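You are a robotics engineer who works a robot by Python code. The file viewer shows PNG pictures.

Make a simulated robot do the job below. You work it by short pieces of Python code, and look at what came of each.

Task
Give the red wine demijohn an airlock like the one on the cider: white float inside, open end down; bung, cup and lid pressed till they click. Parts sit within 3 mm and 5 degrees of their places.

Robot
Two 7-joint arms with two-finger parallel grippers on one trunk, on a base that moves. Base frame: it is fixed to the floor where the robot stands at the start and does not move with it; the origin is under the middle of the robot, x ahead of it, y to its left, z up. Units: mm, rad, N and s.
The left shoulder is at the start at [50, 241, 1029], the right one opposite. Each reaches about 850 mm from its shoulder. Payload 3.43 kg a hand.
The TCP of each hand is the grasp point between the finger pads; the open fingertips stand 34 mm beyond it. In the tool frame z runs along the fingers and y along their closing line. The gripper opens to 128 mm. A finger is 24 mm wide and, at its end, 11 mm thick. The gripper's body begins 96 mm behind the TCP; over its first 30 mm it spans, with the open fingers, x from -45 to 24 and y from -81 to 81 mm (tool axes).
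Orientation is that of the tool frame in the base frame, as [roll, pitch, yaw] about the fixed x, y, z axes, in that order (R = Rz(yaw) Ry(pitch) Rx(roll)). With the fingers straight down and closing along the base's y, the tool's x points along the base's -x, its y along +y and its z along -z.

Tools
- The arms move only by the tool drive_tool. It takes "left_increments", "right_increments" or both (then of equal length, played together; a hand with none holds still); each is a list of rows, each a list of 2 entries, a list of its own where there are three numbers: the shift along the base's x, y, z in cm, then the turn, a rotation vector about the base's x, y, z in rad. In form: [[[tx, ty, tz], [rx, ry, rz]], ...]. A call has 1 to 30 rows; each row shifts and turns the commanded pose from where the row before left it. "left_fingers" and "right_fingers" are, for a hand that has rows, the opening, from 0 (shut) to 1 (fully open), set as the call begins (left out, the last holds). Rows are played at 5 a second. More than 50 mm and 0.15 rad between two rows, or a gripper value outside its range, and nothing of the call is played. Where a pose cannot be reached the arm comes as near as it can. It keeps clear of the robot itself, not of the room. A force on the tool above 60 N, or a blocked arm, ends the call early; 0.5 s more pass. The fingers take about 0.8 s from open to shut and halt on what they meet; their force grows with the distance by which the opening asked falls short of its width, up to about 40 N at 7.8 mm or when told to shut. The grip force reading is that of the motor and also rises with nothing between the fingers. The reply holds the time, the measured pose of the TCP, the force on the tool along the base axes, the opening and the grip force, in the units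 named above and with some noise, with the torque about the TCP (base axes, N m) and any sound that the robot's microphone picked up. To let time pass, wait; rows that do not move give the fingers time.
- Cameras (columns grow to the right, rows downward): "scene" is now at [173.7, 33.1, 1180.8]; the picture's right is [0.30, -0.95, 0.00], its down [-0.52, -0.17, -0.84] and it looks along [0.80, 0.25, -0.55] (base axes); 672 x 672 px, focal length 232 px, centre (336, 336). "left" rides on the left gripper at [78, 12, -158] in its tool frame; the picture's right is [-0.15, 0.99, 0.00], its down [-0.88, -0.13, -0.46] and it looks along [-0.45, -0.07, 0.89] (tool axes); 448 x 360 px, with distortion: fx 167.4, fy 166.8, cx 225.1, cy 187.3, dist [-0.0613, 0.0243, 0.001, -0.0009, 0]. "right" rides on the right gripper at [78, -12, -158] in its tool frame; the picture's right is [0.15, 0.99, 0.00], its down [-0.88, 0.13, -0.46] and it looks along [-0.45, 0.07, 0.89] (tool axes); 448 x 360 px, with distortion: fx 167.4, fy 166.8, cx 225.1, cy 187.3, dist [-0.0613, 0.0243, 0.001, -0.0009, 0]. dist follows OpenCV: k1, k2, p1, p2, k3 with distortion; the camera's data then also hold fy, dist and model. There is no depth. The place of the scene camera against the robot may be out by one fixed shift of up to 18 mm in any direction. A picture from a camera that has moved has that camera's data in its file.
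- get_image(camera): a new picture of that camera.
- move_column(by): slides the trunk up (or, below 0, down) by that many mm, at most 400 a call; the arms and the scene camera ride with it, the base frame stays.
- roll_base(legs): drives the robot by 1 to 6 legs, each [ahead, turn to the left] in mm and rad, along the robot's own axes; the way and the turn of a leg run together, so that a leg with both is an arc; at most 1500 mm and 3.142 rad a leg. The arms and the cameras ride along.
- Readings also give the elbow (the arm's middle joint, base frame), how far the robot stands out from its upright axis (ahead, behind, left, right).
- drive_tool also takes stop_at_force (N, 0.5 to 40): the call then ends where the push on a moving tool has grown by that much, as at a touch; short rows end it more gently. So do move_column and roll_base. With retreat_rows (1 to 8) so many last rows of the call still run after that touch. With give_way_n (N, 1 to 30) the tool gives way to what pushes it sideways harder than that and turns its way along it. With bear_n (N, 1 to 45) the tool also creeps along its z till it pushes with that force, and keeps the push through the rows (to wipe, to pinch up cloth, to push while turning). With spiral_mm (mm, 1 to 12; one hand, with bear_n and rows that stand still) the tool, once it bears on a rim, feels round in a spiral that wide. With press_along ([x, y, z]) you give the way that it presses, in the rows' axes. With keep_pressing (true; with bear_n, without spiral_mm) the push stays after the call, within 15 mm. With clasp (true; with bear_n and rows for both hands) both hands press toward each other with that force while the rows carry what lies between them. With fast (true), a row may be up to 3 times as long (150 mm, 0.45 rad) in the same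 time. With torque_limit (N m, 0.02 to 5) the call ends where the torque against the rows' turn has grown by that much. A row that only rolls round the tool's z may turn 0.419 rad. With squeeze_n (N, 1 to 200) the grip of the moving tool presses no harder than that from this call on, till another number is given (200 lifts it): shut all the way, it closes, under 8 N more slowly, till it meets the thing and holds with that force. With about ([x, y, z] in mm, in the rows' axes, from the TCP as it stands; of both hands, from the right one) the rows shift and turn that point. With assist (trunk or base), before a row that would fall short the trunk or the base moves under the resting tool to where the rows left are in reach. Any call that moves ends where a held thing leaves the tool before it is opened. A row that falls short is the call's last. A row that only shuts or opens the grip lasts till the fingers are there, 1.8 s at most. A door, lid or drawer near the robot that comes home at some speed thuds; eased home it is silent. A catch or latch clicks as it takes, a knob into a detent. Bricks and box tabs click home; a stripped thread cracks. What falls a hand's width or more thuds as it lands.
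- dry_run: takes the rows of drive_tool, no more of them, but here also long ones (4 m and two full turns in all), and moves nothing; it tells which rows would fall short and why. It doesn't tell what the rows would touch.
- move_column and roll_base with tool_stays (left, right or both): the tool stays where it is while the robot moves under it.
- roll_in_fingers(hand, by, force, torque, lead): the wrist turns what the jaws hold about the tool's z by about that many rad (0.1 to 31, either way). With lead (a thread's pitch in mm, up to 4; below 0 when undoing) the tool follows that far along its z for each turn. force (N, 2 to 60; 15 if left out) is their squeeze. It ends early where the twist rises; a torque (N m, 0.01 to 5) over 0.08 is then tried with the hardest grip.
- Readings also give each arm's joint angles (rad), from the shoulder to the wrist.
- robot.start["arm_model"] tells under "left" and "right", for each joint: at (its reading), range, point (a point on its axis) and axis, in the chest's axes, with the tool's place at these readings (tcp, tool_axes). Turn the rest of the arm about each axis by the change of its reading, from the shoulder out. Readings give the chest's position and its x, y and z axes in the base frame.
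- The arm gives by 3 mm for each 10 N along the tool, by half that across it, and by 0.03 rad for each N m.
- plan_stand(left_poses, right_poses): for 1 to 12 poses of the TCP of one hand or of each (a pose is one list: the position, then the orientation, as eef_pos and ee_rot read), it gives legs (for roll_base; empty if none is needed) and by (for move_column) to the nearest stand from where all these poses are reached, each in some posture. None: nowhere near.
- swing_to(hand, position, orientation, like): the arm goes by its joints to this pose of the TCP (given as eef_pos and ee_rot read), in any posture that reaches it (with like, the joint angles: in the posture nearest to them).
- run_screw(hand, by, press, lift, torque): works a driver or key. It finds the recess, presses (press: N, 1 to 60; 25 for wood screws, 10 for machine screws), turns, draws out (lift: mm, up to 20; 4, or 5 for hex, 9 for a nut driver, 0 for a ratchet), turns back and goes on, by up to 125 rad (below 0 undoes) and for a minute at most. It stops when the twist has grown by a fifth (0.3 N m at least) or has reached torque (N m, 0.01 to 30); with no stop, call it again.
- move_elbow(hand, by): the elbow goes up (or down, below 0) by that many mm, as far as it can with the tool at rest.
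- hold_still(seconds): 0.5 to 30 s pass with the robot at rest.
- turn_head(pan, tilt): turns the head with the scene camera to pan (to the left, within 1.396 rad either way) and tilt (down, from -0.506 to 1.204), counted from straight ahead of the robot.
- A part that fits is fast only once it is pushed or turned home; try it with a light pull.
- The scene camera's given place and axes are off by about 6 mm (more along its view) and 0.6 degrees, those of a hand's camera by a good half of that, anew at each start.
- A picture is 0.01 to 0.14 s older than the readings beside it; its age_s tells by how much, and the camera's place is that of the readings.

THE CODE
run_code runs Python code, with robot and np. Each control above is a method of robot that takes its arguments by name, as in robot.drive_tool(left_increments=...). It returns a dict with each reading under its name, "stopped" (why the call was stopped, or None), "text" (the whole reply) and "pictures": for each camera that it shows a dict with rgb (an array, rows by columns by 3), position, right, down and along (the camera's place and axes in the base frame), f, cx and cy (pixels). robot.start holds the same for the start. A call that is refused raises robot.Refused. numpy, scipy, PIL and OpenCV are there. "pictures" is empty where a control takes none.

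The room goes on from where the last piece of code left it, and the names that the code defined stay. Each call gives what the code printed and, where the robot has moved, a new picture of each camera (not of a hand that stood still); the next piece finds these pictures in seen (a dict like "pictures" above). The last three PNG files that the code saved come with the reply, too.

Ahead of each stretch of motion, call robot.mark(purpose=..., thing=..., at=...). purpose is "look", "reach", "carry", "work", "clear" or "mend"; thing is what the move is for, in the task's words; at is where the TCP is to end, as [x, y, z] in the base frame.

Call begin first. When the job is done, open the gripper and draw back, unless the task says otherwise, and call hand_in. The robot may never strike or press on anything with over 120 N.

Request:
begin()

```text
The code runs in /workdir/runs/start0.
time_s: 0.0
left_eef_pos: [302.2, 321.1, 1116.2]
left_ee_rot: [-3.142, 0.001, -3.14]
left_ft_force: [-0.2, -0.9, -0.2]
left_ft_torque: [0.06, 0.0, 0.01]
left_grip_width: 127.9
left_grasp_force: 0.0
left_joint angles: [0.0, 2.274, 0.658, 1.772, -0.693, 1.904, -2.532]
left_elbow: [67.6, 469.7, 1239.5]
right_eef_pos: [372.1, 15.6, 1109.8]
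right_ee_rot: [3.141, 0.001, -3.141]
right_ft_force: [-0.8, -0.1, -0.3]
right_ft_torque: [-0.02, -0.04, 0.03]
right_grip_width: 127.6
right_grasp_force: 0.0
right_joint angles: [2.171, 0.066, -1.3, 1.239, -1.051, 2.011, -1.766]
right_elbow: [303.7, -242.5, 1210.0]
trunk travel left (down, up): [-200.0, 201.0]
robot x, y, heading: [-0.5, 1.0, 0.0]
stands out: [417.0, 280.0, 544.0, 310.0]
chest position: [-0.5, -0.4, 1029.5]
chest axes: [[1.0, 0.0, 0.0], [0.0, 1.0, 0.0], [0.0, 0.0, 1.0]]
head pan, tilt: [0.309, 0.581]
at 0 s; pictures: scene, right, left
```

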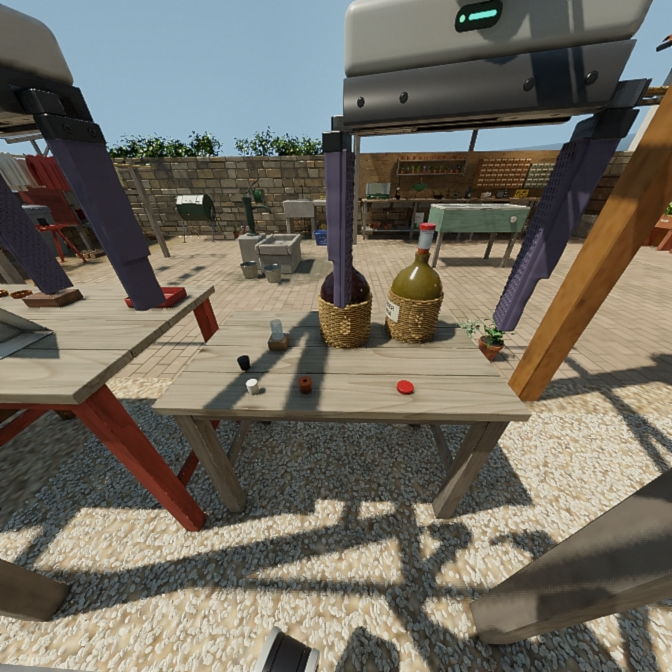

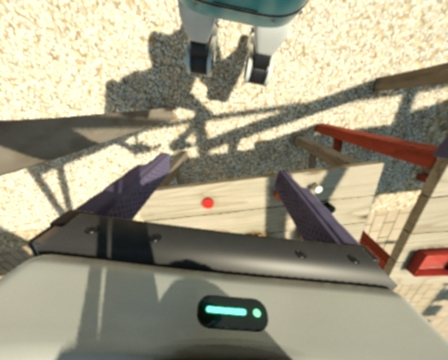

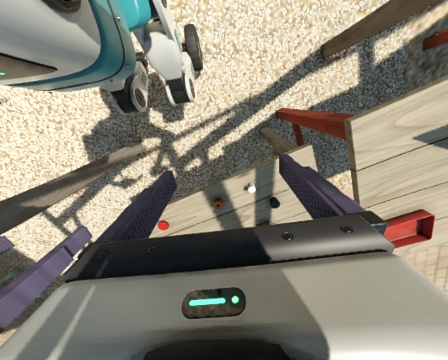

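```python
import numpy as np, cv2
from PIL import Image
s=robot.start
print(s.keys())
for k,v in s.items():
    if k not in('pictures','text'): print(k,v)
for n,p in s['pictures'].items():
    print(n,{k:v for k,v in p.items() if k!='rgb'})
def crop(p,x0,y0,x1,y1,sc,name):
    im=Image.fromarray(p['rgb'][y0:y1,x0:x1]).resize(((x1-x0)*sc,(y1-y0)*sc),Image.LANCZOS); im.save(name)
crop(s['pictures']['scene'],200,200,480,420,4,'a.png')
crop(s['pictures']['scene'],220,300,330,410,9,'b.png')
crop(s['pictures']['scene'],370,210,470,310,9,'c.png')
```

```text
dict_keys(['stopped', 'text', 'time_s', 'left_eef_pos', 'left_ee_rot', 'left_ft_force', 'left_ft_torque', 'left_grip_width', 'left_grasp_force', 'left_joint angles', 'left_elbow', 'right_eef_pos', 'right_ee_rot', 'right_ft_force', 'right_ft_torque', 'right_grip_width', 'right_grasp_force', 'right_joint angles', 'right_elbow', 'trunk travel left (down, up)', 'robot x, y, heading', 'stands out', 'chest position', 'chest axes', 'head pan, tilt', 'pictures', 'arm_model'])
stopped None
time_s 0.0
left_eef_pos [302.2, 321.1, 1116.2]
left_ee_rot [-3.142, 0.001, -3.14]
left_ft_force [-0.2, -0.9, -0.2]
left_ft_torque [0.06, 0.0, 0.01]
left_grip_width 127.9
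left_grasp_force 0.0
left_joint angles [0.0, 2.274, 0.658, 1.772, -0.693, 1.904, -2.532]
left_elbow [67.6, 469.7, 1239.5]
right_eef_pos [372.1, 15.6, 1109.8]
right_ee_rot [3.141, 0.001, -3.141]
right_ft_force [-0.8, -0.1, -0.3]
right_ft_torque [-0.02, -0.04, 0.03]
right_grip_width 127.6
right_grasp_force 0.0
right_joint angles [2.171, 0.066, -1.3, 1.239, -1.051, 2.011, -1.766]
right_elbow [303.7, -242.5, 1210.0]
trunk travel left (down, up) [-200.0, 201.0]
robot x, y, heading [-0.5, 1.0, 0.0]
stands out [417.0, 280.0, 544.0, 310.0]
chest position [-0.5, -0.4, 1029.5]
chest axes [[1.0, 0.0, 0.0], [0.0, 1.0, 0.0], [0.0, 0.0, 1.0]]
head pan, tilt [0.309, 0.581]
arm_model {'left': {'at': [-0.00087, 2.27434, 0.65869, 1.77186, -0.6929, 1.90433, -2.53282], 'range': [[-1.15192, 2.96706], [-0.40143, 2.56563], [-2.56563, 2.56563], [0.03491, 2.51327], [-2.86234, 2.86234], [-2.00713, 2.00713], [-3.00197, 3.00197]], 'point': [[50.0, 176.8, 0.0], [50.0, 241.2, 0.0], [50.0, 312.1, 60.2], [66.0, 469.6, 209.9], [143.6, 431.1, 255.8], [301.7, 320.9, 322.6], [301.7, 320.9, 267.6]], 'axis': [[0.0, -1.0, 0.0], [1.0, 0.0, -0.0008], [-0.0005, -0.7626, -0.6469], [0.6116, 0.5116, -0.6035], [-0.7751, 0.5403, -0.3275], [0.5718, 0.8204, 0.0], [-0.0001, 0.0, 1.0]], 'slides': [False, False, False, False, False, False, False], 'tcp': [301.7, 320.9, 86.6], 'tool_axes': [[-1.0, -0.0001, -0.0001], [-0.0001, 1.0, 0.0], [0.0001, 0.0, -1.0]]}, 'right': {'at': [2.17136, 0.06702, -1.30097, 1.23936, -1.05051, 2.00992, -1.76575], 'range': [[-1.15192, 2.96706], [-0.40143, 2.56563], [-2.56563, 2.56563], [0.03491, 2.51327], [-2.86234, 2.86234], [-2.00713, 2.00713], [-3.00197, 3.00197]], 'point': [[50.0, -176.7, 0.0], [50.0, -241.1, 0.0], [126.6, -247.4, 52.4], [303.2, -242.7, 179.9], [336.3, -165.0, 229.8], [372.2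, 16.1, 316.7], [372.2, 16.1, 261.7]], 'axis': [[0.0, -1.0, 0.0], [0.565, 0.0, -0.8251], [0.8232, -0.067, 0.5638], [-0.5593, -0.266, 0.7851], [0.1758, 0.8875, 0.4259], [-0.981, 0.1942, 0.0001], [0.0001, 0.0008, -1.0]], 'slides': [False, False, False, False, False, False, False], 'tcp': [372.2, 16.2, 80.7], 'tool_axes': [[-1.0, 0.0004, -0.0001], [0.0004, 1.0, 0.0008], [0.0001, 0.0008, -1.0]]}}
scene {'position': array([ 173.7,   33.1, 1180.8]), 'right': array([ 0.3038, -0.9527,  0.    ]), 'down': array([-0.5232, -0.1669, -0.8357]), 'along': array([ 0.7962,  0.2539, -0.5492]), 'f': 232.3, 'cx': 336.0, 'cy': 336.0, 'age_s': 0.032}
right {'position': array([ 293.8,    5.2, 1267.2]), 'right': array([-0.1455,  0.9894,  0.0018]), 'down': array([0.881 , 0.1288, 0.4554]), 'along': array([ 0.4503,  0.0678, -0.8902]), 'f': 167.4, 'cx': 225.1, 'cy': 187.3, 'fy': 166.8, 'dist': array([-0.0613,  0.0243,  0.001 , -0.0009,  0.    ]), 'model': 'radial', 'age_s': 0.034}
left {'position': array([ 224.5,  334.5, 1273.6]), 'right': array([0.1455, 0.9893, 0.0013]), 'down': array([ 0.8802, -0.1302,  0.4564]), 'along': array([ 0.4517, -0.0653, -0.8898]), 'f': 167.4, 'cx': 225.1, 'cy': 187.3, 'fy': 166.8, 'dist': array([-0.0613,  0.0243,  0.001 , -0.0009,  0.    ]), 'model': 'radial', 'age_s': 0.03}
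at 0 s; pictures: a.png, b.png, c.png
```

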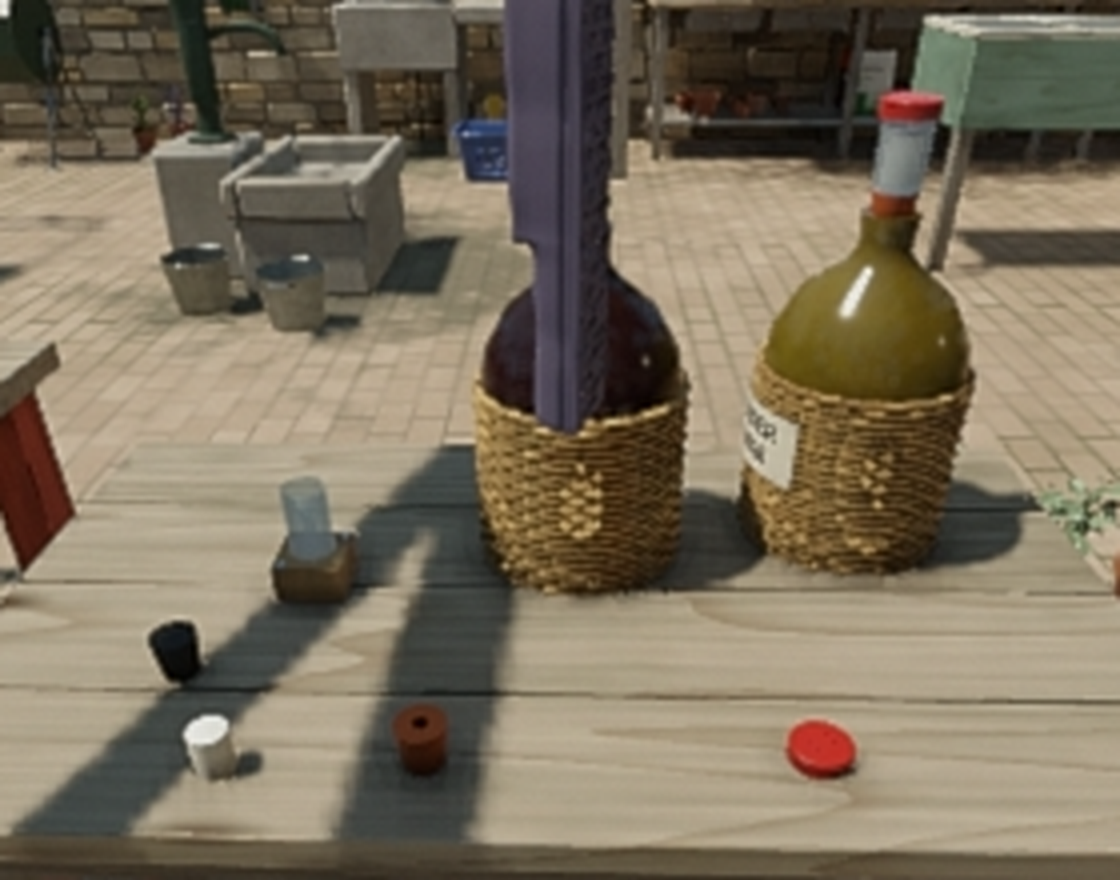

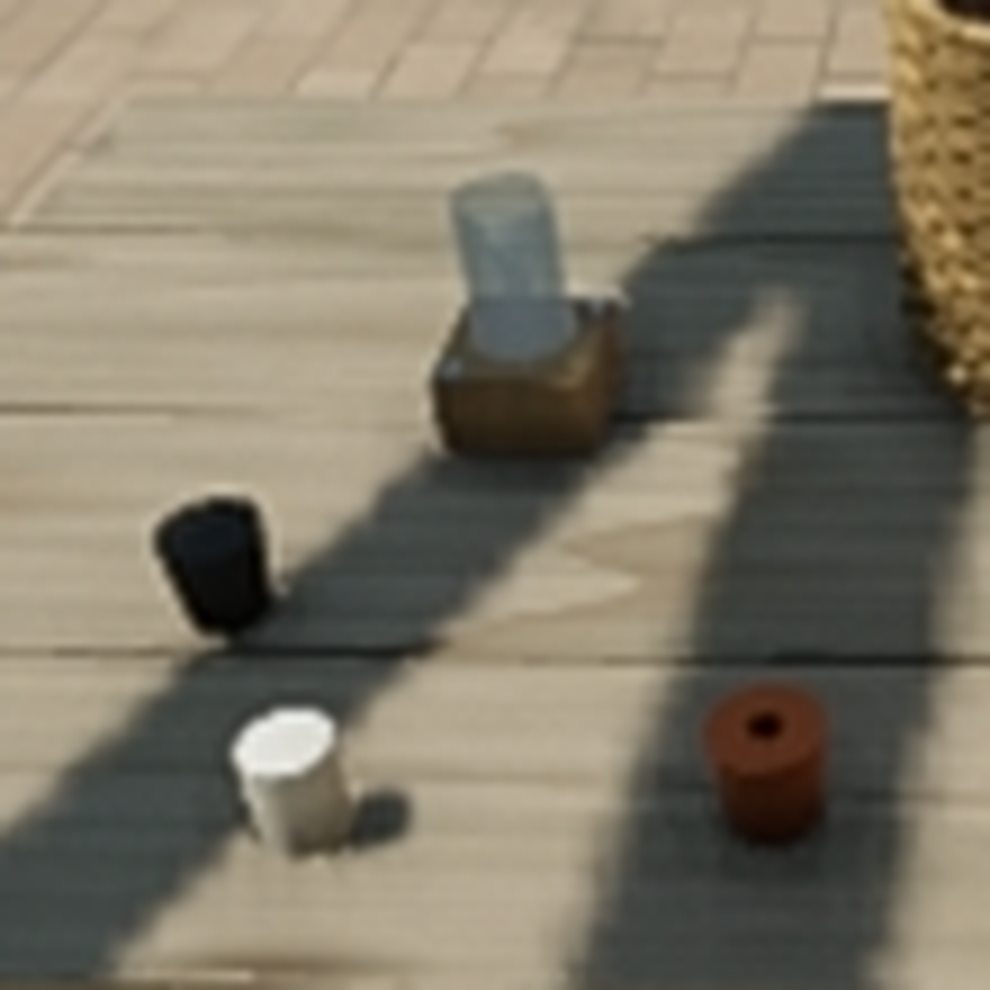

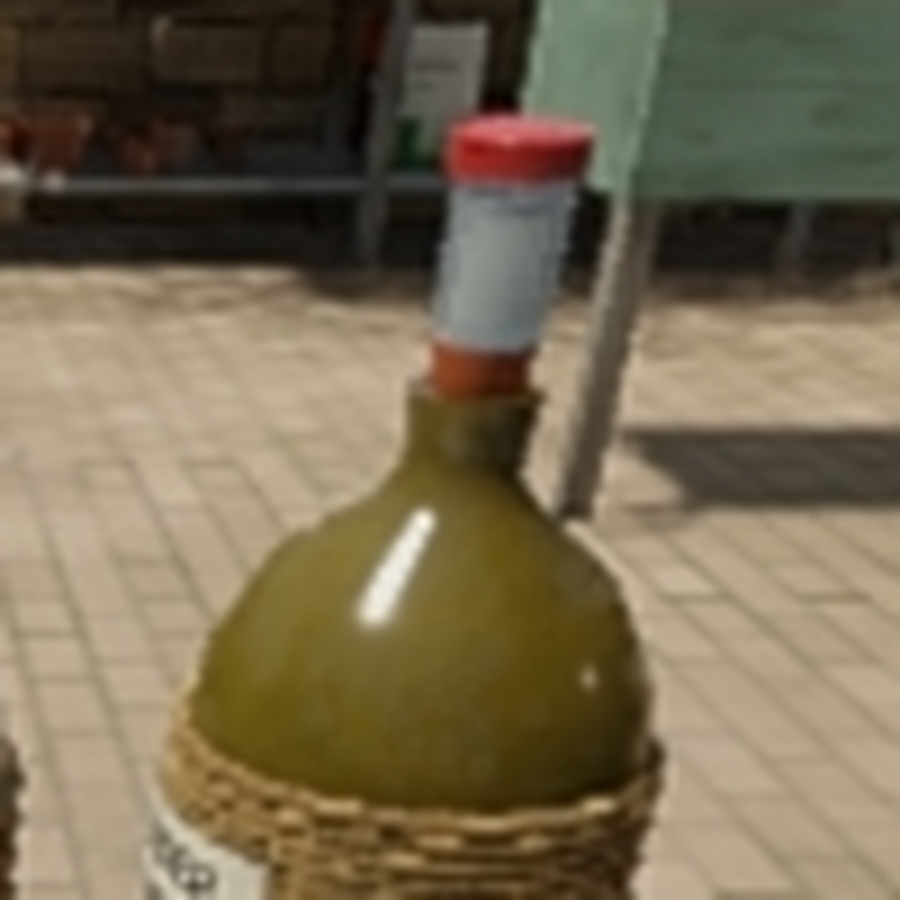

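```python
def ray(p,u,v):
    if 'dist' in p:
        K=np.array([[p['f'],0,p['cx']],[0,p['fy'],p['cy']],[0,0,1]])
        x,y=cv2.undistortPointsIter(np.array([[[u,v]]],float),K,np.array(p['dist']),None,None,(3,100,1e-9))[0,0]
    else:
        x,y=(u-p['cx'])/p['f'],(v-p['cy'])/p['f']
    d=x*np.array(p['right'])+y*np.array(p['down'])+np.array(p['along'])
    return np.array(p['position'],float),d/np.linalg.norm(d)
def proj(p,X):
    X=np.atleast_2d(X)-p['position']
    c=np.stack([X@p['right'],X@p['down'],X@p['along']],1)
    if 'dist' in p:
        K=np.array([[p['f'],0,p['cx']],[0,p['fy'],p['cy']],[0,0,1]])
        return cv2.projectPoints(c,np.zeros(3),np.zeros(3),K,np.array(p['dist']))[0][:,0]
    return c[:,:2]/c[:,2:]*p['f']+[p['cx'],p['cy']]
def tri(obs):
    A=np.zeros((3,3));b=np.zeros(3)
    for p,u,v in obs:
        o,d=ray(p,u,v);M=np.eye(3)-np.outer(d,d);A+=M;b+=M@o
    X=np.linalg.solve(A,b)
    return X.round(1),[ (proj(p,X)[0]-[u,v]).round(1) for p,u,v in obs]
def onz(p,u,v,z):
    o,d=ray(p,u,v);return (o+d*(z-o[2])/d[2]).round(1)
P0=s['pictures']
crop(P0['left'],140,140,330,250,6,'a.png')
crop(P0['right'],170,150,380,250,6,'b.png')
```

```text
at 0 s; pictures: a.png, b.png
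```

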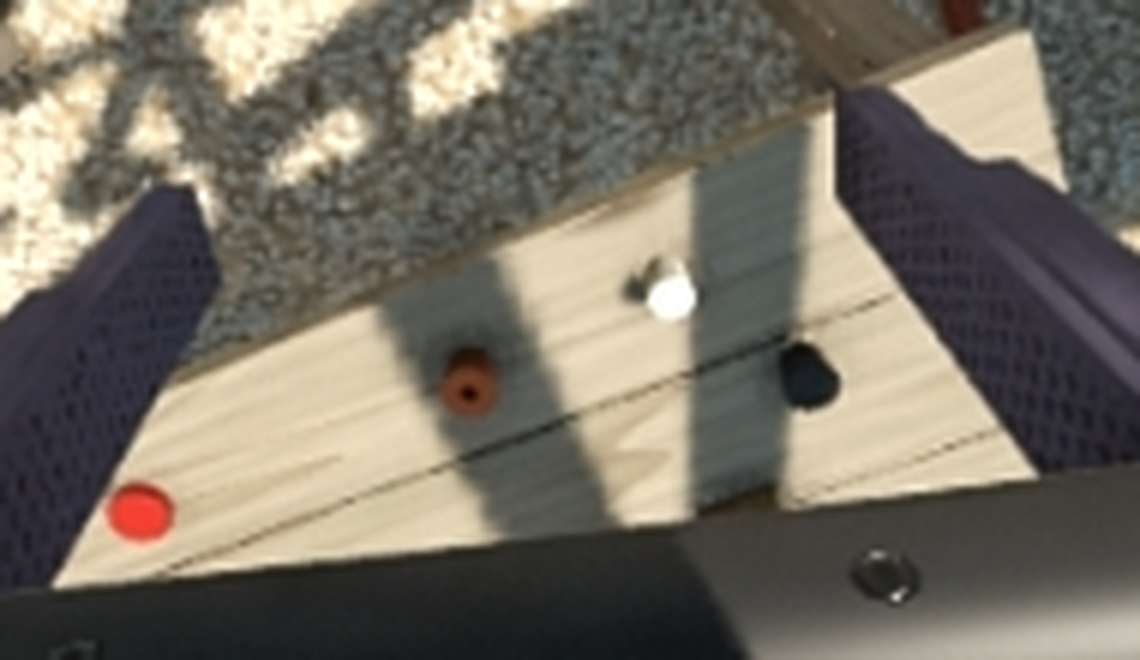

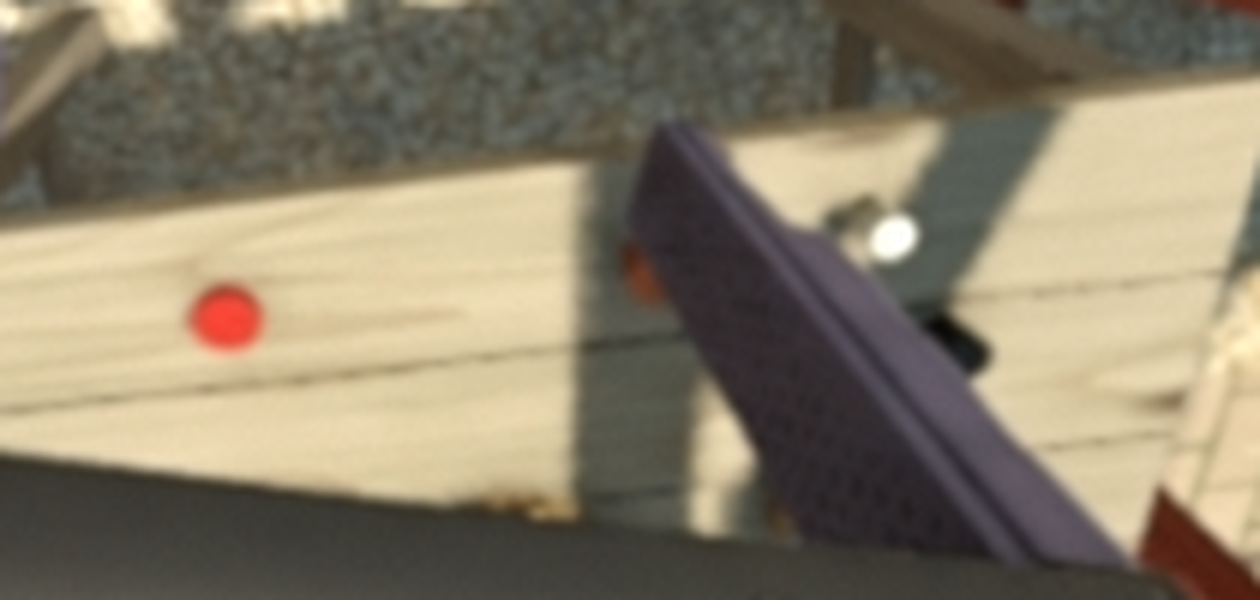

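```python
S,L,R_=P0['scene'],P0['left'],P0['right']
def c(x0,y0,sc,u,v): return (x0+u/sc-0.5,y0+v/sc-0.5)
lid=[(S,*c(200,200,4,821,745)),(L,*c(140,140,6,140,513)),(R_,*c(170,150,6,227,320))]
flo=[(S,*c(220,300,9,285,742)),(L,*c(140,140,6,671,297)),(R_,*c(170,150,6,892,237))]
bung=[(S,*c(220,300,9,765,726)),(L,*c(140,140,6,469,392))]
for n,o in (('lid',lid),('float',flo),('bung',bung)):
    print(n,tri(o)); 
    if len(o)==3: print('  hands only',tri(o[1:]))
print('corner',tri([(S,153.5,406.5),(L,*c(140,140,6,1030,32))]))
```

```text
lid (array([659.4,  -7.2, 710.1]), [array([-0.7,  3.6]), array([-1.1,  1.3]), array([0.9, 1.3])])
  hands only (array([667.8, -11.9, 689.5]), [array([-0. , -0.1]), array([-0. ,  0.2])])
float (array([523.2, 384.8, 737.7]), [array([-2.2,  3. ]), array([-0.8,  1.5]), array([0.3, 1. ])])
  hands only (array([523.4, 389.3, 727.3]), [array([0. , 0.1]), array([ 0. , -0.1])])
bung (array([574.5, 253.3, 738.1]), [array([-1.6,  2.2]), array([-0.4,  1.8])])
corner (array([407. , 614.5, 691.1]), [array([-3.8,  2.8]), array([-0.8,  2.7])])
at 0 s; pictures: none, as the robot has not moved
```

```python
for n,o in (('lid',lid),('float',flo)):
    X=tri(o[1:])[0]; oo,d=ray(*o[0]); v=X-oo; print(n,(v-d*(v@d)).round(1),d.round(2))
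S2=dict(S);S2['position']=S['position']+np.array([-5,3,-16])
zt=683
for n,(u,v) in dict(tFL=(153.5,406.5),tFR=(531,416),tBL=(234,311),tBR=(447,312),wine_front=(346,348),cid_front=(413,343),block_fl=(269.5,350),block_fr=(286.5,350),blk=(245,370),flo=(254,394),bung=(305.5,393.5)).items():
    print(n,onz(S2,u,v,zt))
print(onz(L,*c(140,140,6,1030,32),zt))
# wine bottle centre
for nm,(u,v) in dict(wine=(345.5,335),cid=(410.5,330)).items(): print(nm,onz(S2,u,v,zt))
```

```text
lid [-13.4  -3.2 -13.9] [ 0.73 -0.06 -0.68]
float [-12.6   2.   -8.6] [ 0.54  0.53 -0.66]
tFL [408.  607.3 683. ]
tFR [ 670.1 -311.2  683. ]
tBL [923.1 760.1 683. ]
tBR [1204.9 -155.5  683. ]
wine_front [804.9 202.2 683. ]
cid_front [907.8 -20.  683. ]
block_fl [713.3 451.2 683. ]
block_fr [731.2 395.2 683. ]
blk [599.6 468.5 683. ]
flo [523.7 384.8 683. ]
bung [568.1 251.3 683. ]
[399.8 620.3 683. ]
wine [884.8 226.5 683. ]
cid [997.1  -7.1 683. ]
at 0 s; pictures: none, as the robot has not moved
```

```python
S2['position']=S['position']+np.array([-13,0,-12])
def onvert(p,u,v,xy):
    o,d=ray(p,u,v); t=((np.array(xy)-o[:2])@d[:2])/(d[:2]@d[:2]); return (o+d*t).round(1),round(t)
for n,(u,v) in dict(tFL=(153.5,406.5),tFR=(531,416),wine_front=(345.5,347.5),cid_front=(413,342.5),block_fl=(269.5,350),block_fr=(286.5,350)).items():
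    print(n,onz(S2,u,v,zt))
cf=onz(S2,413,342.5,zt); d=cf[:2]-S2['position'][:2]; d/=np.linalg.norm(d); cc=cf[:2]+d*85; print(cc)
for n,(u,v) in dict(necktop=(475,395),bungtop=(487,343),lidbot=(515,170),lidtop=(520,128)).items():
    print(n,onvert(S2,*c(370,210,9,u,v),cc))
for n,(a,b) in dict(neck=((408,395),(540,400)),bung=((432,350),(533,355)),cup=((441,250),(563,260)),lid=((446,140),(596,145))).items():
    A=onvert(S2,*c(370,210,9,*a),cc)[0];B=onvert(S2,*c(370,210,9,*b),cc)[0];print(n,np.linalg.norm(A-B),(A+B)/2)
wf=onz(S2,345.5,347.5,zt); d=wf[:2]-S2['position'][:2]; d/=np.linalg.norm(d); wc=wf[:2]+d*85; print(wc)
Image.fromarray(S['rgb']).resize((1344,1344),Image.LANCZOS).save('a.png')
```

```text
tFL [402. 609. 683.]
tFR [ 666.3 -317.1  683. ]
wine_front [804.6 203.1 683. ]
cid_front [909.2 -23.4 683. ]
block_fl [709.8 451.7 683. ]
block_fr [727.8 395.2 683. ]
[993.95887007 -29.79796414]
necktop (array([995.1,   2.2, 976.8]), 857)
bungtop (array([995.1,   1.6, 995. ]), 853)
lidbot (array([ 995.1,    3.6, 1051.9]), 843)
lidtop (array([ 995.1,    4.7, 1065.1]), 841)
neck 45.72810951701371 [994.55   2.55 976.  ]
bung 34.60534640774457 [994.75   2.6  991.7 ]
cup 41.11228526851797 [ 994.65    2.55 1024.6 ]
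lid 48.70205334480262 [ 994.4     3.65 1060.7 ]
[886.78394956 224.79789009]
at 0 s; pictures: a.png
```

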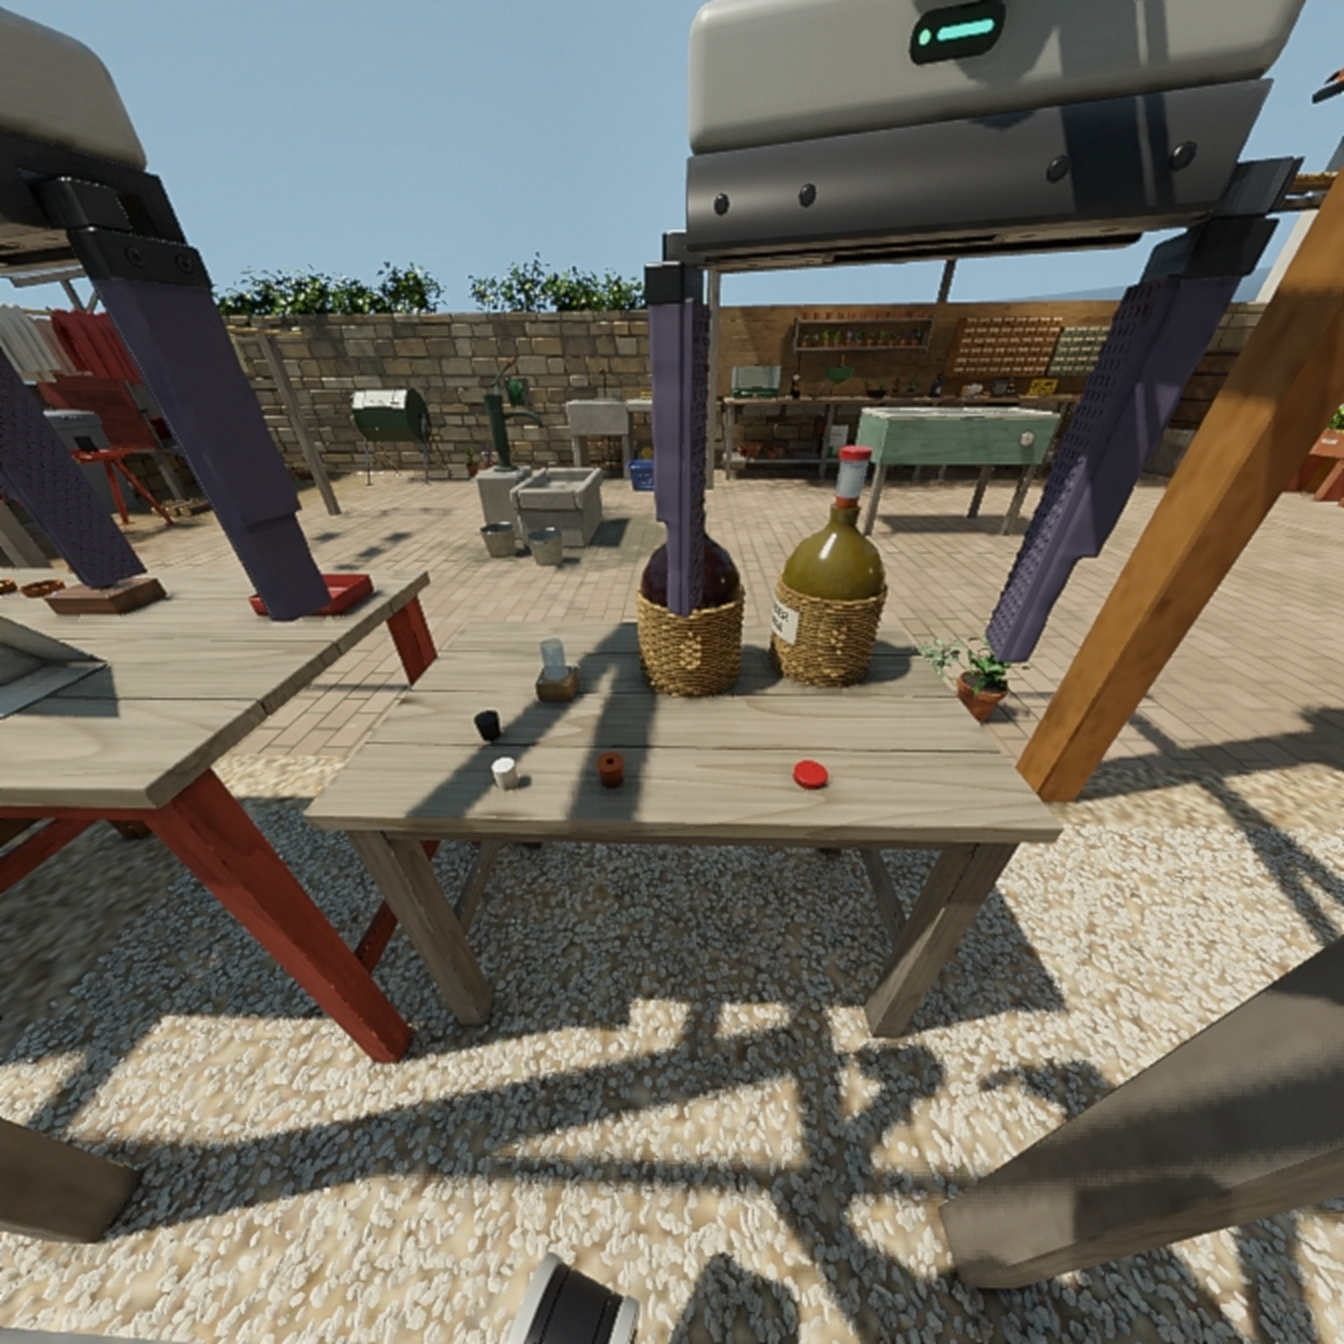

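```python
for n,(u,v) in dict(postR_a=(470,603),postR_b=(478,640),postR_c=(500,646),postL_a=(70,590),postL_b=(48,620),legFL=(238,513),legFR=(445,518),redleg=(197,531),orange=(527,400),wheel=(290,640)).items():
    print(n,onz(S2,u,v,0))
for z in (750,800,850): print('left table corner',z,onz(S2,76,397,z),onz(S2,214,286,z))
print(tri([(S2,76,397),(L,349,120)]))
dn=[np.pi,0,np.pi]
poses=[[572,250,735]+dn,[523,389,750]+dn,[745,432,790]+dn,[668,-12,720]+dn,[887,225,1010]+dn,[887,225,1150]+dn]
print(robot.plan_stand(left_poses=poses))
Image.fromarray(L['rgb']).resize((1344,1080),Image.LANCZOS).save('a.png')
Image.fromarray(R_['rgb']).resize((1344,1080),Image.LANCZOS).save('b.png')
```

```text
postR_a [ 447.2 -344.3    0. ]
postR_b [ 372.2 -356.     0. ]
postR_c [ 380.1 -417.3    0. ]
postL_a [ 61.8 961.7   0. ]
postL_b [ -3.1 949.    0. ]
legFL [426.2 554.1   0. ]
legFR [ 674.1 -281.3    0. ]
redleg [324.5 672.2   0. ]
orange [1513.  -829.7    0. ]
wheel [197.2 192.6   0. ]
left table corner 750 [334.4 728.5 750. ] [1010.3  929.1  750. ]
left table corner 800 [313.7 645.5 800. ] [908.9 822.1 800. ]
left table corner 850 [292.9 562.5 850. ] [807.5 715.2 850. ]
(array([316.6, 673.1, 783.9]), [array([-2.3,  1.2]), array([-0.6,  1.4])])
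{'stopped': None, 'text': 'legs: [[300.0, 0.0], [0.0, -0.262]]\nby: 200.0', 'legs': [[300.0, 0.0], [0.0, -0.262]], 'by': 200.0, 'pictures': {}}
at 0 s; pictures: scene, a.png, b.png
```

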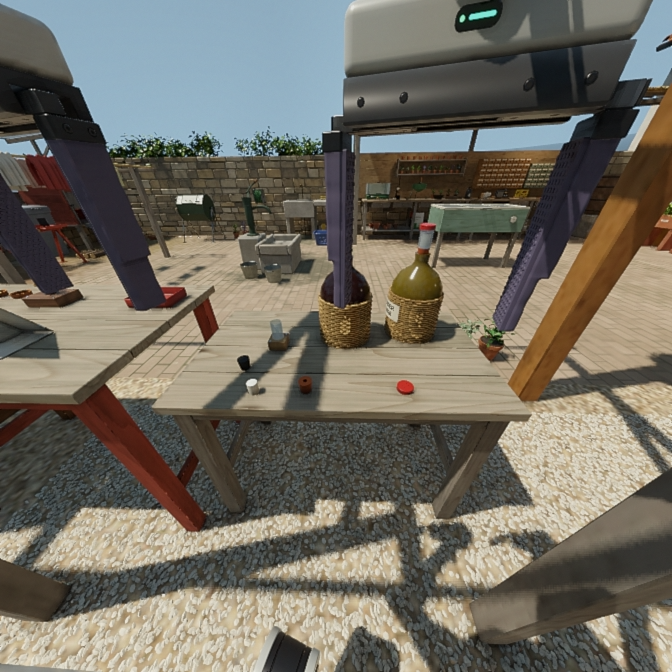

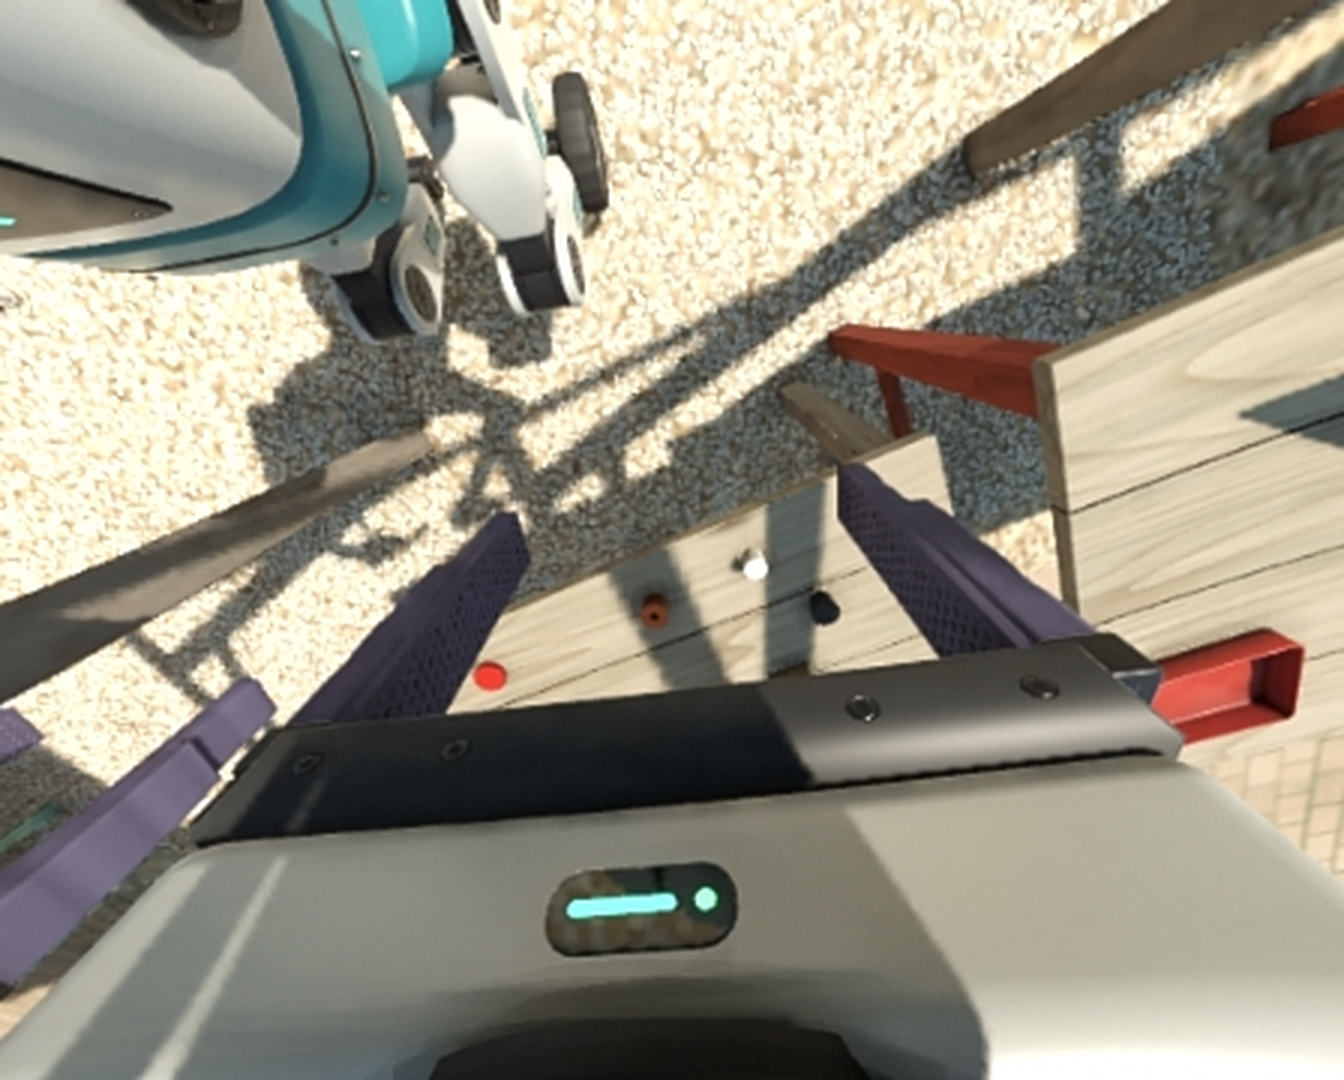

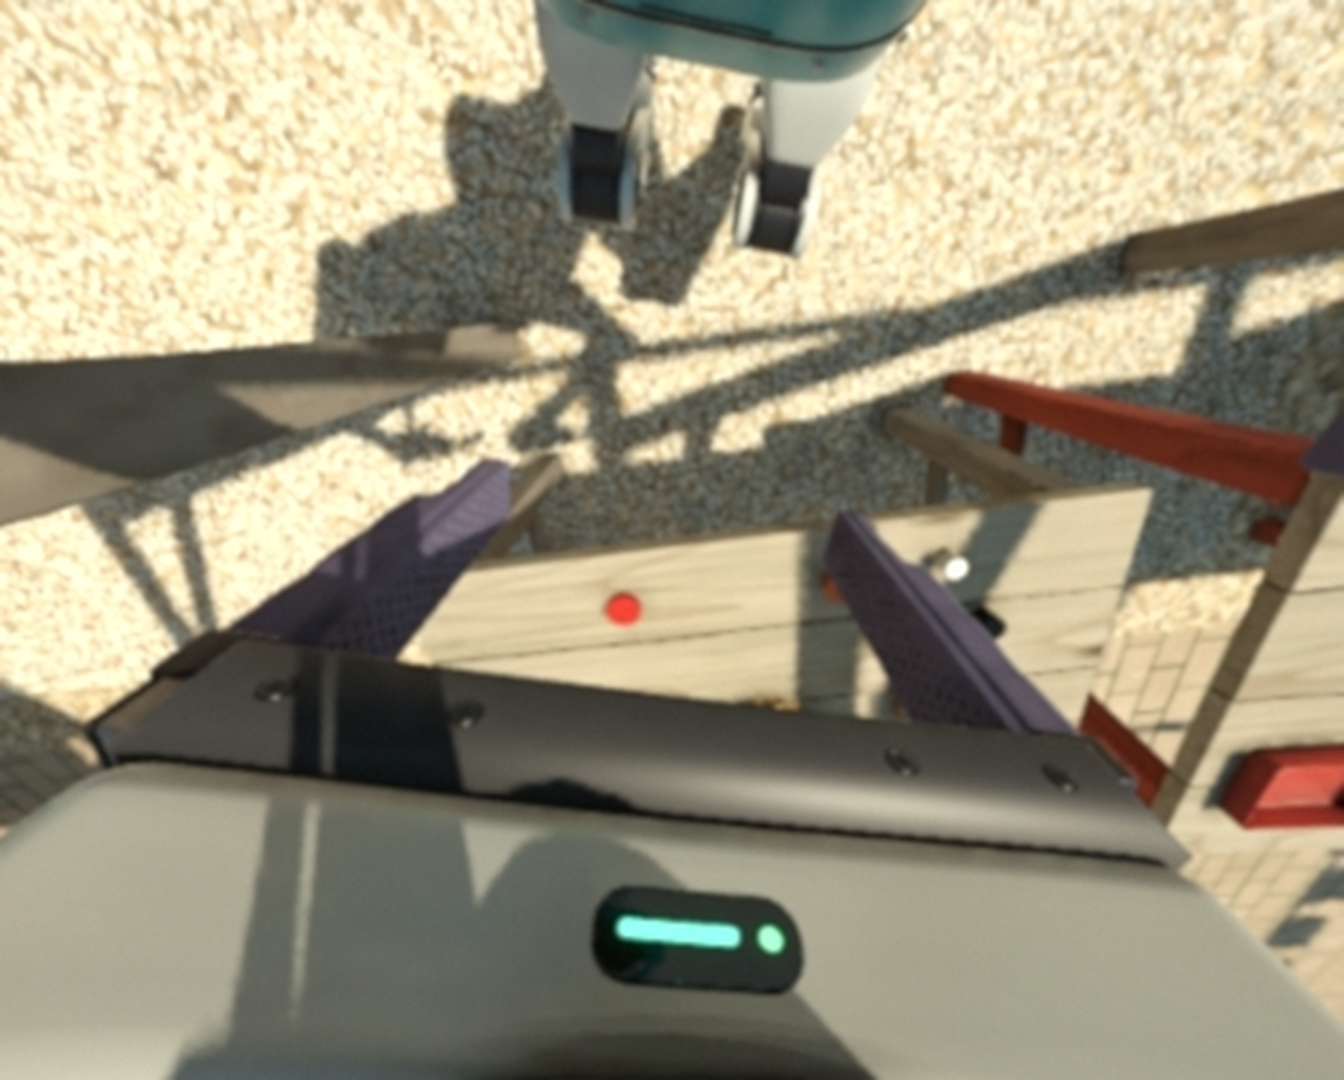

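```python
from scipy.spatial.transform import Rotation as Rot
def az(p,u,v):
    o,d=ray(p,u,v);return o[:2],d[:2]/np.linalg.norm(d[:2])
for nm,p,pts in (('S',S2,[(470,603),(570,535),(671,471),(500,646),(671,607)]),('R',R_,[(170,108),(2,121),(172,120),(2,174)]),('L',L,[(140,143),(2,200),(144,151),(2,232)])):
    for u,v in pts:
        o,d=az(p,u,v); print(nm,(u,v),'x at y=-350:',(o[0]+d[0]*(-350-o[1])/d[1]).round(),'floor',onz(p,u,v,0))
def test(cx,cy,h,dz=190):
    Rz=Rot.from_euler('z',-h)
    W=[[572,250,860],[572,250,735],[650,250,1060],[887,225,1080],[887,225,1010],[887,225,1080],[745,432,900],[745,432,790],[745,432,1000],[887,225,1160],[887,225,1060],[887,225,1130],[523,389,850],[523,389,745],[887,225,1160],[668,-12,850],[668,-12,720],[887,225,1130]]
    cur=np.array(s['left_eef_pos']);rows=[]
    for w in W:
        q=Rz.apply(np.array(w)-[cx,cy,dz]);rows.append([((q-cur)/10).tolist(),[0,0,0]]);cur=q
    for k in (len(rows),):
        try: print(cx,cy,h,robot.dry_run(left_increments=rows[:12])['text'])
        except Exception as e: print(e)
    cur=np.array(s['left_eef_pos']);rows=[]
    for w in W[11:]:
        q=Rz.apply(np.array(w)-[cx,cy,dz]);rows.append([((q-cur)/10).tolist(),[0,0,0]]);cur=q
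    try: print(robot.dry_run(left_increments=rows)['text'])
    except Exception as e: print(e)
test(300,50,0)
```

```text
S (470, 603) x at y=-350: 452.0 floor [ 447.2 -344.3    0. ]
S (570, 535) x at y=-350: 456.0 floor [ 764.9 -751.     0. ]
S (671, 471) x at y=-350: 454.0 floor [ 1211.4 -1341.4     0. ]
S (500, 646) x at y=-350: 347.0 floor [ 380.1 -417.3    0. ]
S (671, 607) x at y=-350: 343.0 floor [ 639.2 -975.1    0. ]
R (170, 108) x at y=-350: 372.0 floor [ 375.8 -366.7    0. ]
R (2, 121) x at y=-350: 371.0 floor [  632.4 -1560.      0. ]
R (172, 120) x at y=-350: 453.0 floor [ 453.7 -351.6    0. ]
R (2, 174) x at y=-350: 451.0 floor [ 1077.2 -1759.9     0. ]
L (140, 143) x at y=-350: 399.0 floor [ 398.  -345.9    0. ]
L (2, 200) x at y=-350: 378.0 floor [  700.  -1788.8     0. ]
L (144, 151) x at y=-350: 467.0 floor [ 462.6 -337.3   -0. ]
L (2, 232) x at y=-350: 457.0 floor [ 1043.4 -2074.2     0. ]
300 50 0 left hand would fall short: row 2, 3, 4, 5, 6, 7, 8, 10, 11, 12 (row 2: joint 1, 2 at its end (1 is at the shoulder); short by 118.0 mm and 0.0 rad; another posture of the arm reaches the last pose; with assist the robot looks for a place from which the rows are in reach)
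left hand would fall short: row 1, 2 (row 1: joint 1, 2 at its end (1 is at the shoulder); short by 81.0 mm and 0.0 rad; another posture of the arm reaches the last pose; with assist the robot looks for a place from which the rows are in reach)
at 0 s; pictures: scene
```

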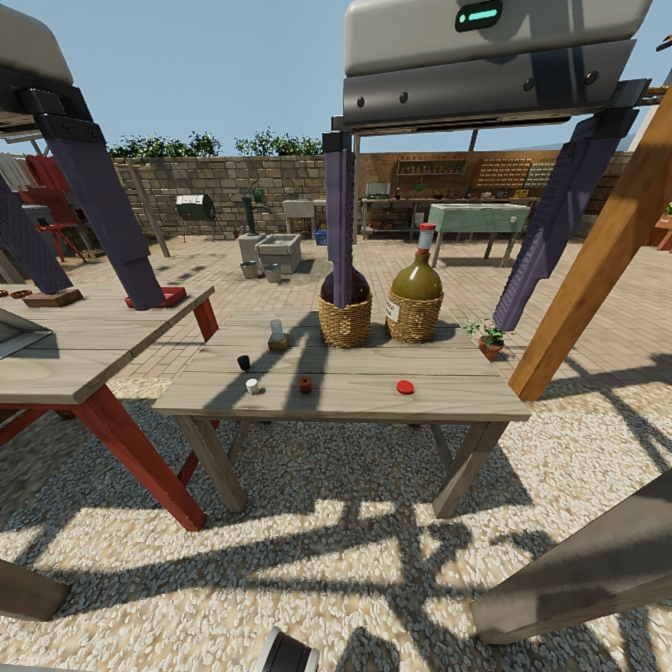

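```python
from scipy.optimize import least_squares
AM=s['arm_model']
def fk(h,q,allp=False):
    m=AM[h];Rm=np.eye(3);t=np.zeros(3);pts=[]
    for i in range(7):
        a=np.array(m['axis'][i]);a=a/np.linalg.norm(a);p=np.array(m['point'][i])
        pts.append(Rm@p+t)
        Ri=Rot.from_rotvec(a*(q[i]-m['at'][i])).as_matrix()
        t=Rm@(p-Ri@p)+t;Rm=Rm@Ri
    T=Rm@np.array(m['tcp'])+t;RR=Rm@np.array(m['tool_axes']).T
    return (T,RR,pts) if allp else (T,RR)
def Rdown(yaw): return Rot.from_euler('xyz',[np.pi,0,np.pi+yaw]).as_matrix()
def ik(h,X,RR,q0,w=1e-2):
    rg=np.array(AM[h]['range'])
    def f(q):
        T,Rq=fk(h,q);return np.r_[(T-X),200*Rot.from_matrix(Rq@RR.T).as_rotvec(),w*(q-q0)]
    r=least_squares(f,np.clip(q0,rg[:,0]+1e-3,rg[:,1]-1e-3),bounds=(rg[:,0],rg[:,1]))
    return r.x,np.linalg.norm(r.fun[:6])
rng=np.random.default_rng(0)
rg=np.array(AM['left']['range'])
for nm,w in dict(bung=[572,250,735],neck=[887,225,1010],neckhi=[887,225,1150],flo=[523,389,745],lid=[668,-12,720]).items():
    X=np.array(w)-[300,50,1229.]
    sol=[]
    for k in range(25):
        q,e=ik('left',X,Rdown(0),rng.uniform(rg[:,0],rg[:,1]))
        if e<0.5: sol.append((np.minimum(q-rg[:,0],rg[:,1]-q).min(),q))
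    sol.sort(key=lambda a:-a[0])
    print(nm)
    for m_,q in sol[:6]: print('  ',round(m_,2),q.round(2),fk('left',q,True)[2][3].round())
```

```text
bung
   0.43 [ 0.13  0.75 -0.88  2.08  0.56 -1.55  0.97] [  94.  441. -234.]
   0.43 [ 0.5   0.88 -1.32  2.08  0.7  -1.37  1.21] [ 156.  467. -184.]
   0.43 [ 0.56  0.89 -1.4   2.08 -2.43  1.35 -1.9 ] [ 165.  469. -177.]
   0.43 [ 0.73  0.9  -1.6   2.08 -2.39  1.27 -1.82] [ 190.  471. -156.]
   0.43 [ 1.18  0.81 -2.13  2.08 -2.31  1.05 -1.58] [256. 453. -97.]
   0.43 [ 1.19  0.8  -2.14  2.08  0.83 -1.04  1.57] [257. 452. -95.]
neck
   0.57 [ 1.76  0.39 -1.89  1.1   1.84 -1.44  0.66] [339. 342.  50.]
   0.53 [ 1.73  0.4  -1.82  1.1   1.79 -1.47  0.67] [340. 344.  42.]
   0.49 [ 1.69  0.41 -1.74  1.1  -1.42  1.51 -2.47] [341. 347.  31.]
   0.48 [ 1.68  0.41 -1.71  1.1   1.7  -1.53  0.68] [341. 347.  28.]
   0.48 [ 1.86  0.35 -2.09  1.1  -1.13  1.35 -2.52] [337. 332.  76.]
   0.45 [ 1.87  0.35 -2.11  1.1   2.04 -1.33  0.62] [337. 330.  79.]
neckhi
   0.38 [ 2.08  0.28 -2.09  0.93 -0.97  1.6  -2.62] [319. 310. 138.]
   0.37 [ 2.04  0.3  -1.99  0.93  2.08 -1.63  0.55] [323. 316. 128.]
   0.36 [ 2.03  0.3  -1.97  0.93 -1.08  1.64 -2.59] [324. 317. 126.]
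   0.28 [ 1.94  0.33 -1.76  0.93 -1.25  1.73 -2.55] [331. 323. 104.]
   0.0 [ 2.24 -0.39  2.57  0.93 -2.46 -1.49 -0.18] [289. 134. 166.]
   0.0 [ 1.66  0.29 -1.11  0.93  1.33 -2.01  0.6 ] [350. 314.  35.]
flo
   0.33 [-0.16  1.29 -0.71  2.18 -2.38  1.11 -2.24] [  49.  535. -101.]
   0.33 [ 0.14  1.35 -1.06  2.18  0.77 -1.04  0.98] [ 72. 540. -83.]
   0.33 [-0.47  1.06 -0.28  2.18  0.71 -1.28  0.69] [  -4.  509. -148.]
   0.33 [ 0.36  1.37 -1.3   2.18  0.77 -1.    1.02] [ 84. 541. -74.]
   0.33 [ 0.44  1.37 -1.38  2.18  0.77 -0.99  1.04] [ 87. 541. -72.]
   0.33 [ 0.77  1.37 -1.75  2.18 -2.37  0.94 -2.05] [104. 541. -60.]
lid
   0.39 [ 0.85 -0.01 -1.55  1.25 -2.28  1.39 -1.82] [ 282.  218. -205.]
   0.38 [ 0.72 -0.02 -1.37  1.25  0.7  -1.48  1.23] [ 256.  214. -231.]
   0.3 [ 0.51 -0.1  -1.07  1.25  0.4  -1.6   1.04] [ 209.  193. -262.]
   0.28 [ 1.25 -0.12 -2.13  1.25  1.39 -0.99  1.52] [ 337.  186. -106.]
   0.27 [ 0.46 -0.13 -1.    1.25  0.32 -1.62  0.98] [ 196.  184. -268.]
   0.27 [ 1.26 -0.13 -2.15  1.25  1.41 -0.98  1.53] [ 337.  184. -104.]
at 0 s; pictures: none, as the robot has not moved
```

```python
def show(r,h='left'):
    print({k:r.get(k) for k in ('stopped','time_s',h+'_eef_pos',h+'_ee_rot',h+'_ft_force',h+'_ft_torque',h+'_grip_width',h+'_grasp_force',h+'_joint angles',h+'_elbow','chest position','robot x, y, heading')})
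robot.mark(purpose='reach',thing='bung',at=[602,361,1306])
r=robot.move_column(by=190);show(r)
r=robot.roll_base(legs=[[152,0.26],[152,-0.26]]);print(r['text'])
```

```text
{'stopped': None, 'time_s': 2.9, 'left_eef_pos': [302.4, 321.3, 1304.5], 'left_ee_rot': [-3.142, 0.001, -3.14], 'left_ft_force': [-1.1, -0.7, -0.1], 'left_ft_torque': [-0.01, -0.03, 0.0], 'left_grip_width': 127.9, 'left_grasp_force': 0.1, 'left_joint angles': [0.0, 2.276, 0.656, 1.772, -0.693, 1.904, -2.534], 'left_elbow': [67.5, 469.8, 1428.4], 'chest position': [0.0, 0.0, 1217.6], 'robot x, y, heading': [-0.5, 1.0, 0.0]}
time_s: 5.8
left_eef_pos: [599.8, 357.5, 1305.2]
left_ee_rot: [-3.142, 0.001, 3.141]
left_ft_force: [-0.3, -0.1, 1.1]
left_ft_torque: [0.0, -0.01, -0.01]
left_grip_width: 127.9
left_grasp_force: 0.0
left_joint angles: [0.0, 2.276, 0.656, 1.77, -0.691, 1.904, -2.534]
left_elbow: [365.2, 509.2, 1428.8]
right_eef_pos: [669.8, 53.4, 1300.7]
right_ee_rot: [-3.141, 0.0, 3.138]
right_ft_force: [0.8, 0.0, -0.2]
right_ft_torque: [0.01, 0.0, 0.0]
right_grip_width: 127.6
right_grasp_force: 0.1
right_joint angles: [2.175, 0.068, -1.302, 1.237, -1.047, 2.011, -1.766]
right_elbow: [599.1, -207.1, 1400.6]
trunk travel left (down, up): [-389.0, 12.0]
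robot x, y, heading: [296.4, 38.3, -0.001]
stands out: [417.0, 280.0, 544.0, 310.0]
chest position: [297.8, 37.5, 1218.6]
chest axes: [[1.0, -0.0027, 0.0001], [0.0027, 1.0, -0.0001], [-0.0001, 0.0001, 1.0]]
head pan, tilt: [0.309, 0.581]
at 6 s; pictures: scene, right, left
```

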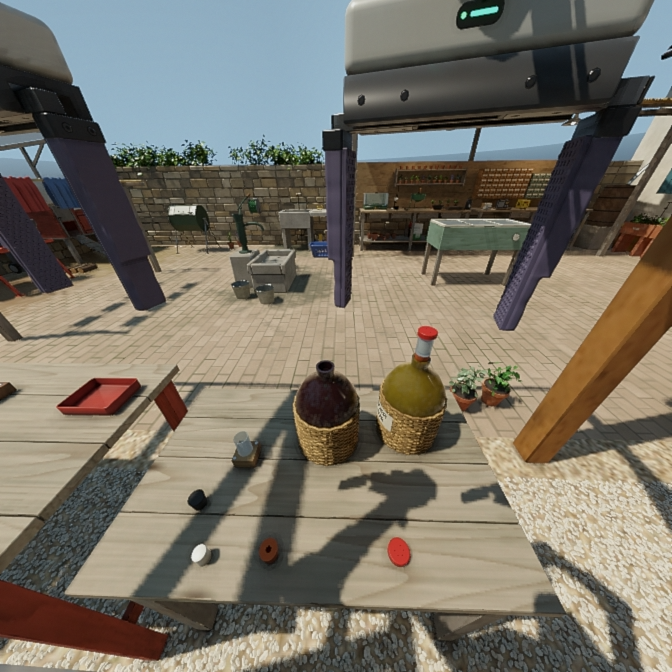

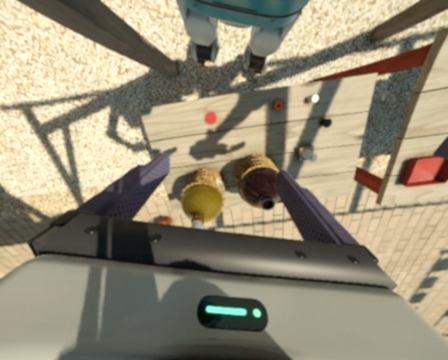

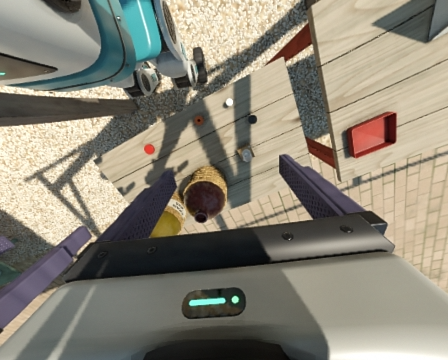

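```python
P1=dict(seen)
def avg(cam,n=4):
    ps=[robot.get_image(camera=cam) for _ in range(n)]
    ps=[(p['pictures'][cam] if 'pictures' in p else p) for p in ps]
    p=dict(ps[0]);p['rgb']=np.mean([q['rgb'].astype(float) for q in ps],0).round().astype(np.uint8)
    for k in ('position','right','down','along'): p[k]=np.mean([q[k] for q in ps],0)
    return p
P1={k:avg(k) for k in ('scene','left','right')}
def tiles(items,name,half=16,sc=12,gamma=1.0,cols=3):
    ims=[]
    for p,u,v in items:
        u=int(round(u));v=int(round(v))
        a=np.pad(p['rgb'],((half,half),(half,half),(0,0)))[v:v+2*half,u:u+2*half]
        a=(255*(a/255.)**gamma).astype(np.uint8)
        ims.append(np.array(Image.fromarray(a).resize((2*half*sc,)*2,Image.BICUBIC)))
        print('tile',len(ims)-1,'origin',u-half,v-half)
    while len(ims)%cols: ims.append(np.zeros_like(ims[0]))
    Image.fromarray(np.vstack([np.hstack(ims[i:i+cols]) for i in range(0,len(ims),cols)])).save(name)
crop(P1['scene'],170,310,470,590,4,'a.png')
tiles([(P1['scene'],325,368),(P1['left'],201,217),(P1['right'],268,204),(P1['scene'],243,445),(P1['left'],246,154),(P1['right'],307,153)],'b.png',gamma=0.7)
tiles([(P1['scene'],268,550),(P1['left'],199,119),(P1['right'],279,105),(P1['scene'],201,553),(P1['scene'],399,551),(P1['scene'],426,342)],'c.png',half=20,sc=10,gamma=0.8)
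```

```text
tile 0 origin 309 352
tile 1 origin 185 201
tile 2 origin 252 188
tile 3 origin 227 429
tile 4 origin 230 138
tile 5 origin 291 137
tile 0 origin 248 530
tile 1 origin 179 99
tile 2 origin 259 85
tile 3 origin 181 533
tile 4 origin 379 531
tile 5 origin 406 322
at 6 s; pictures: a.png, b.png, c.png
```

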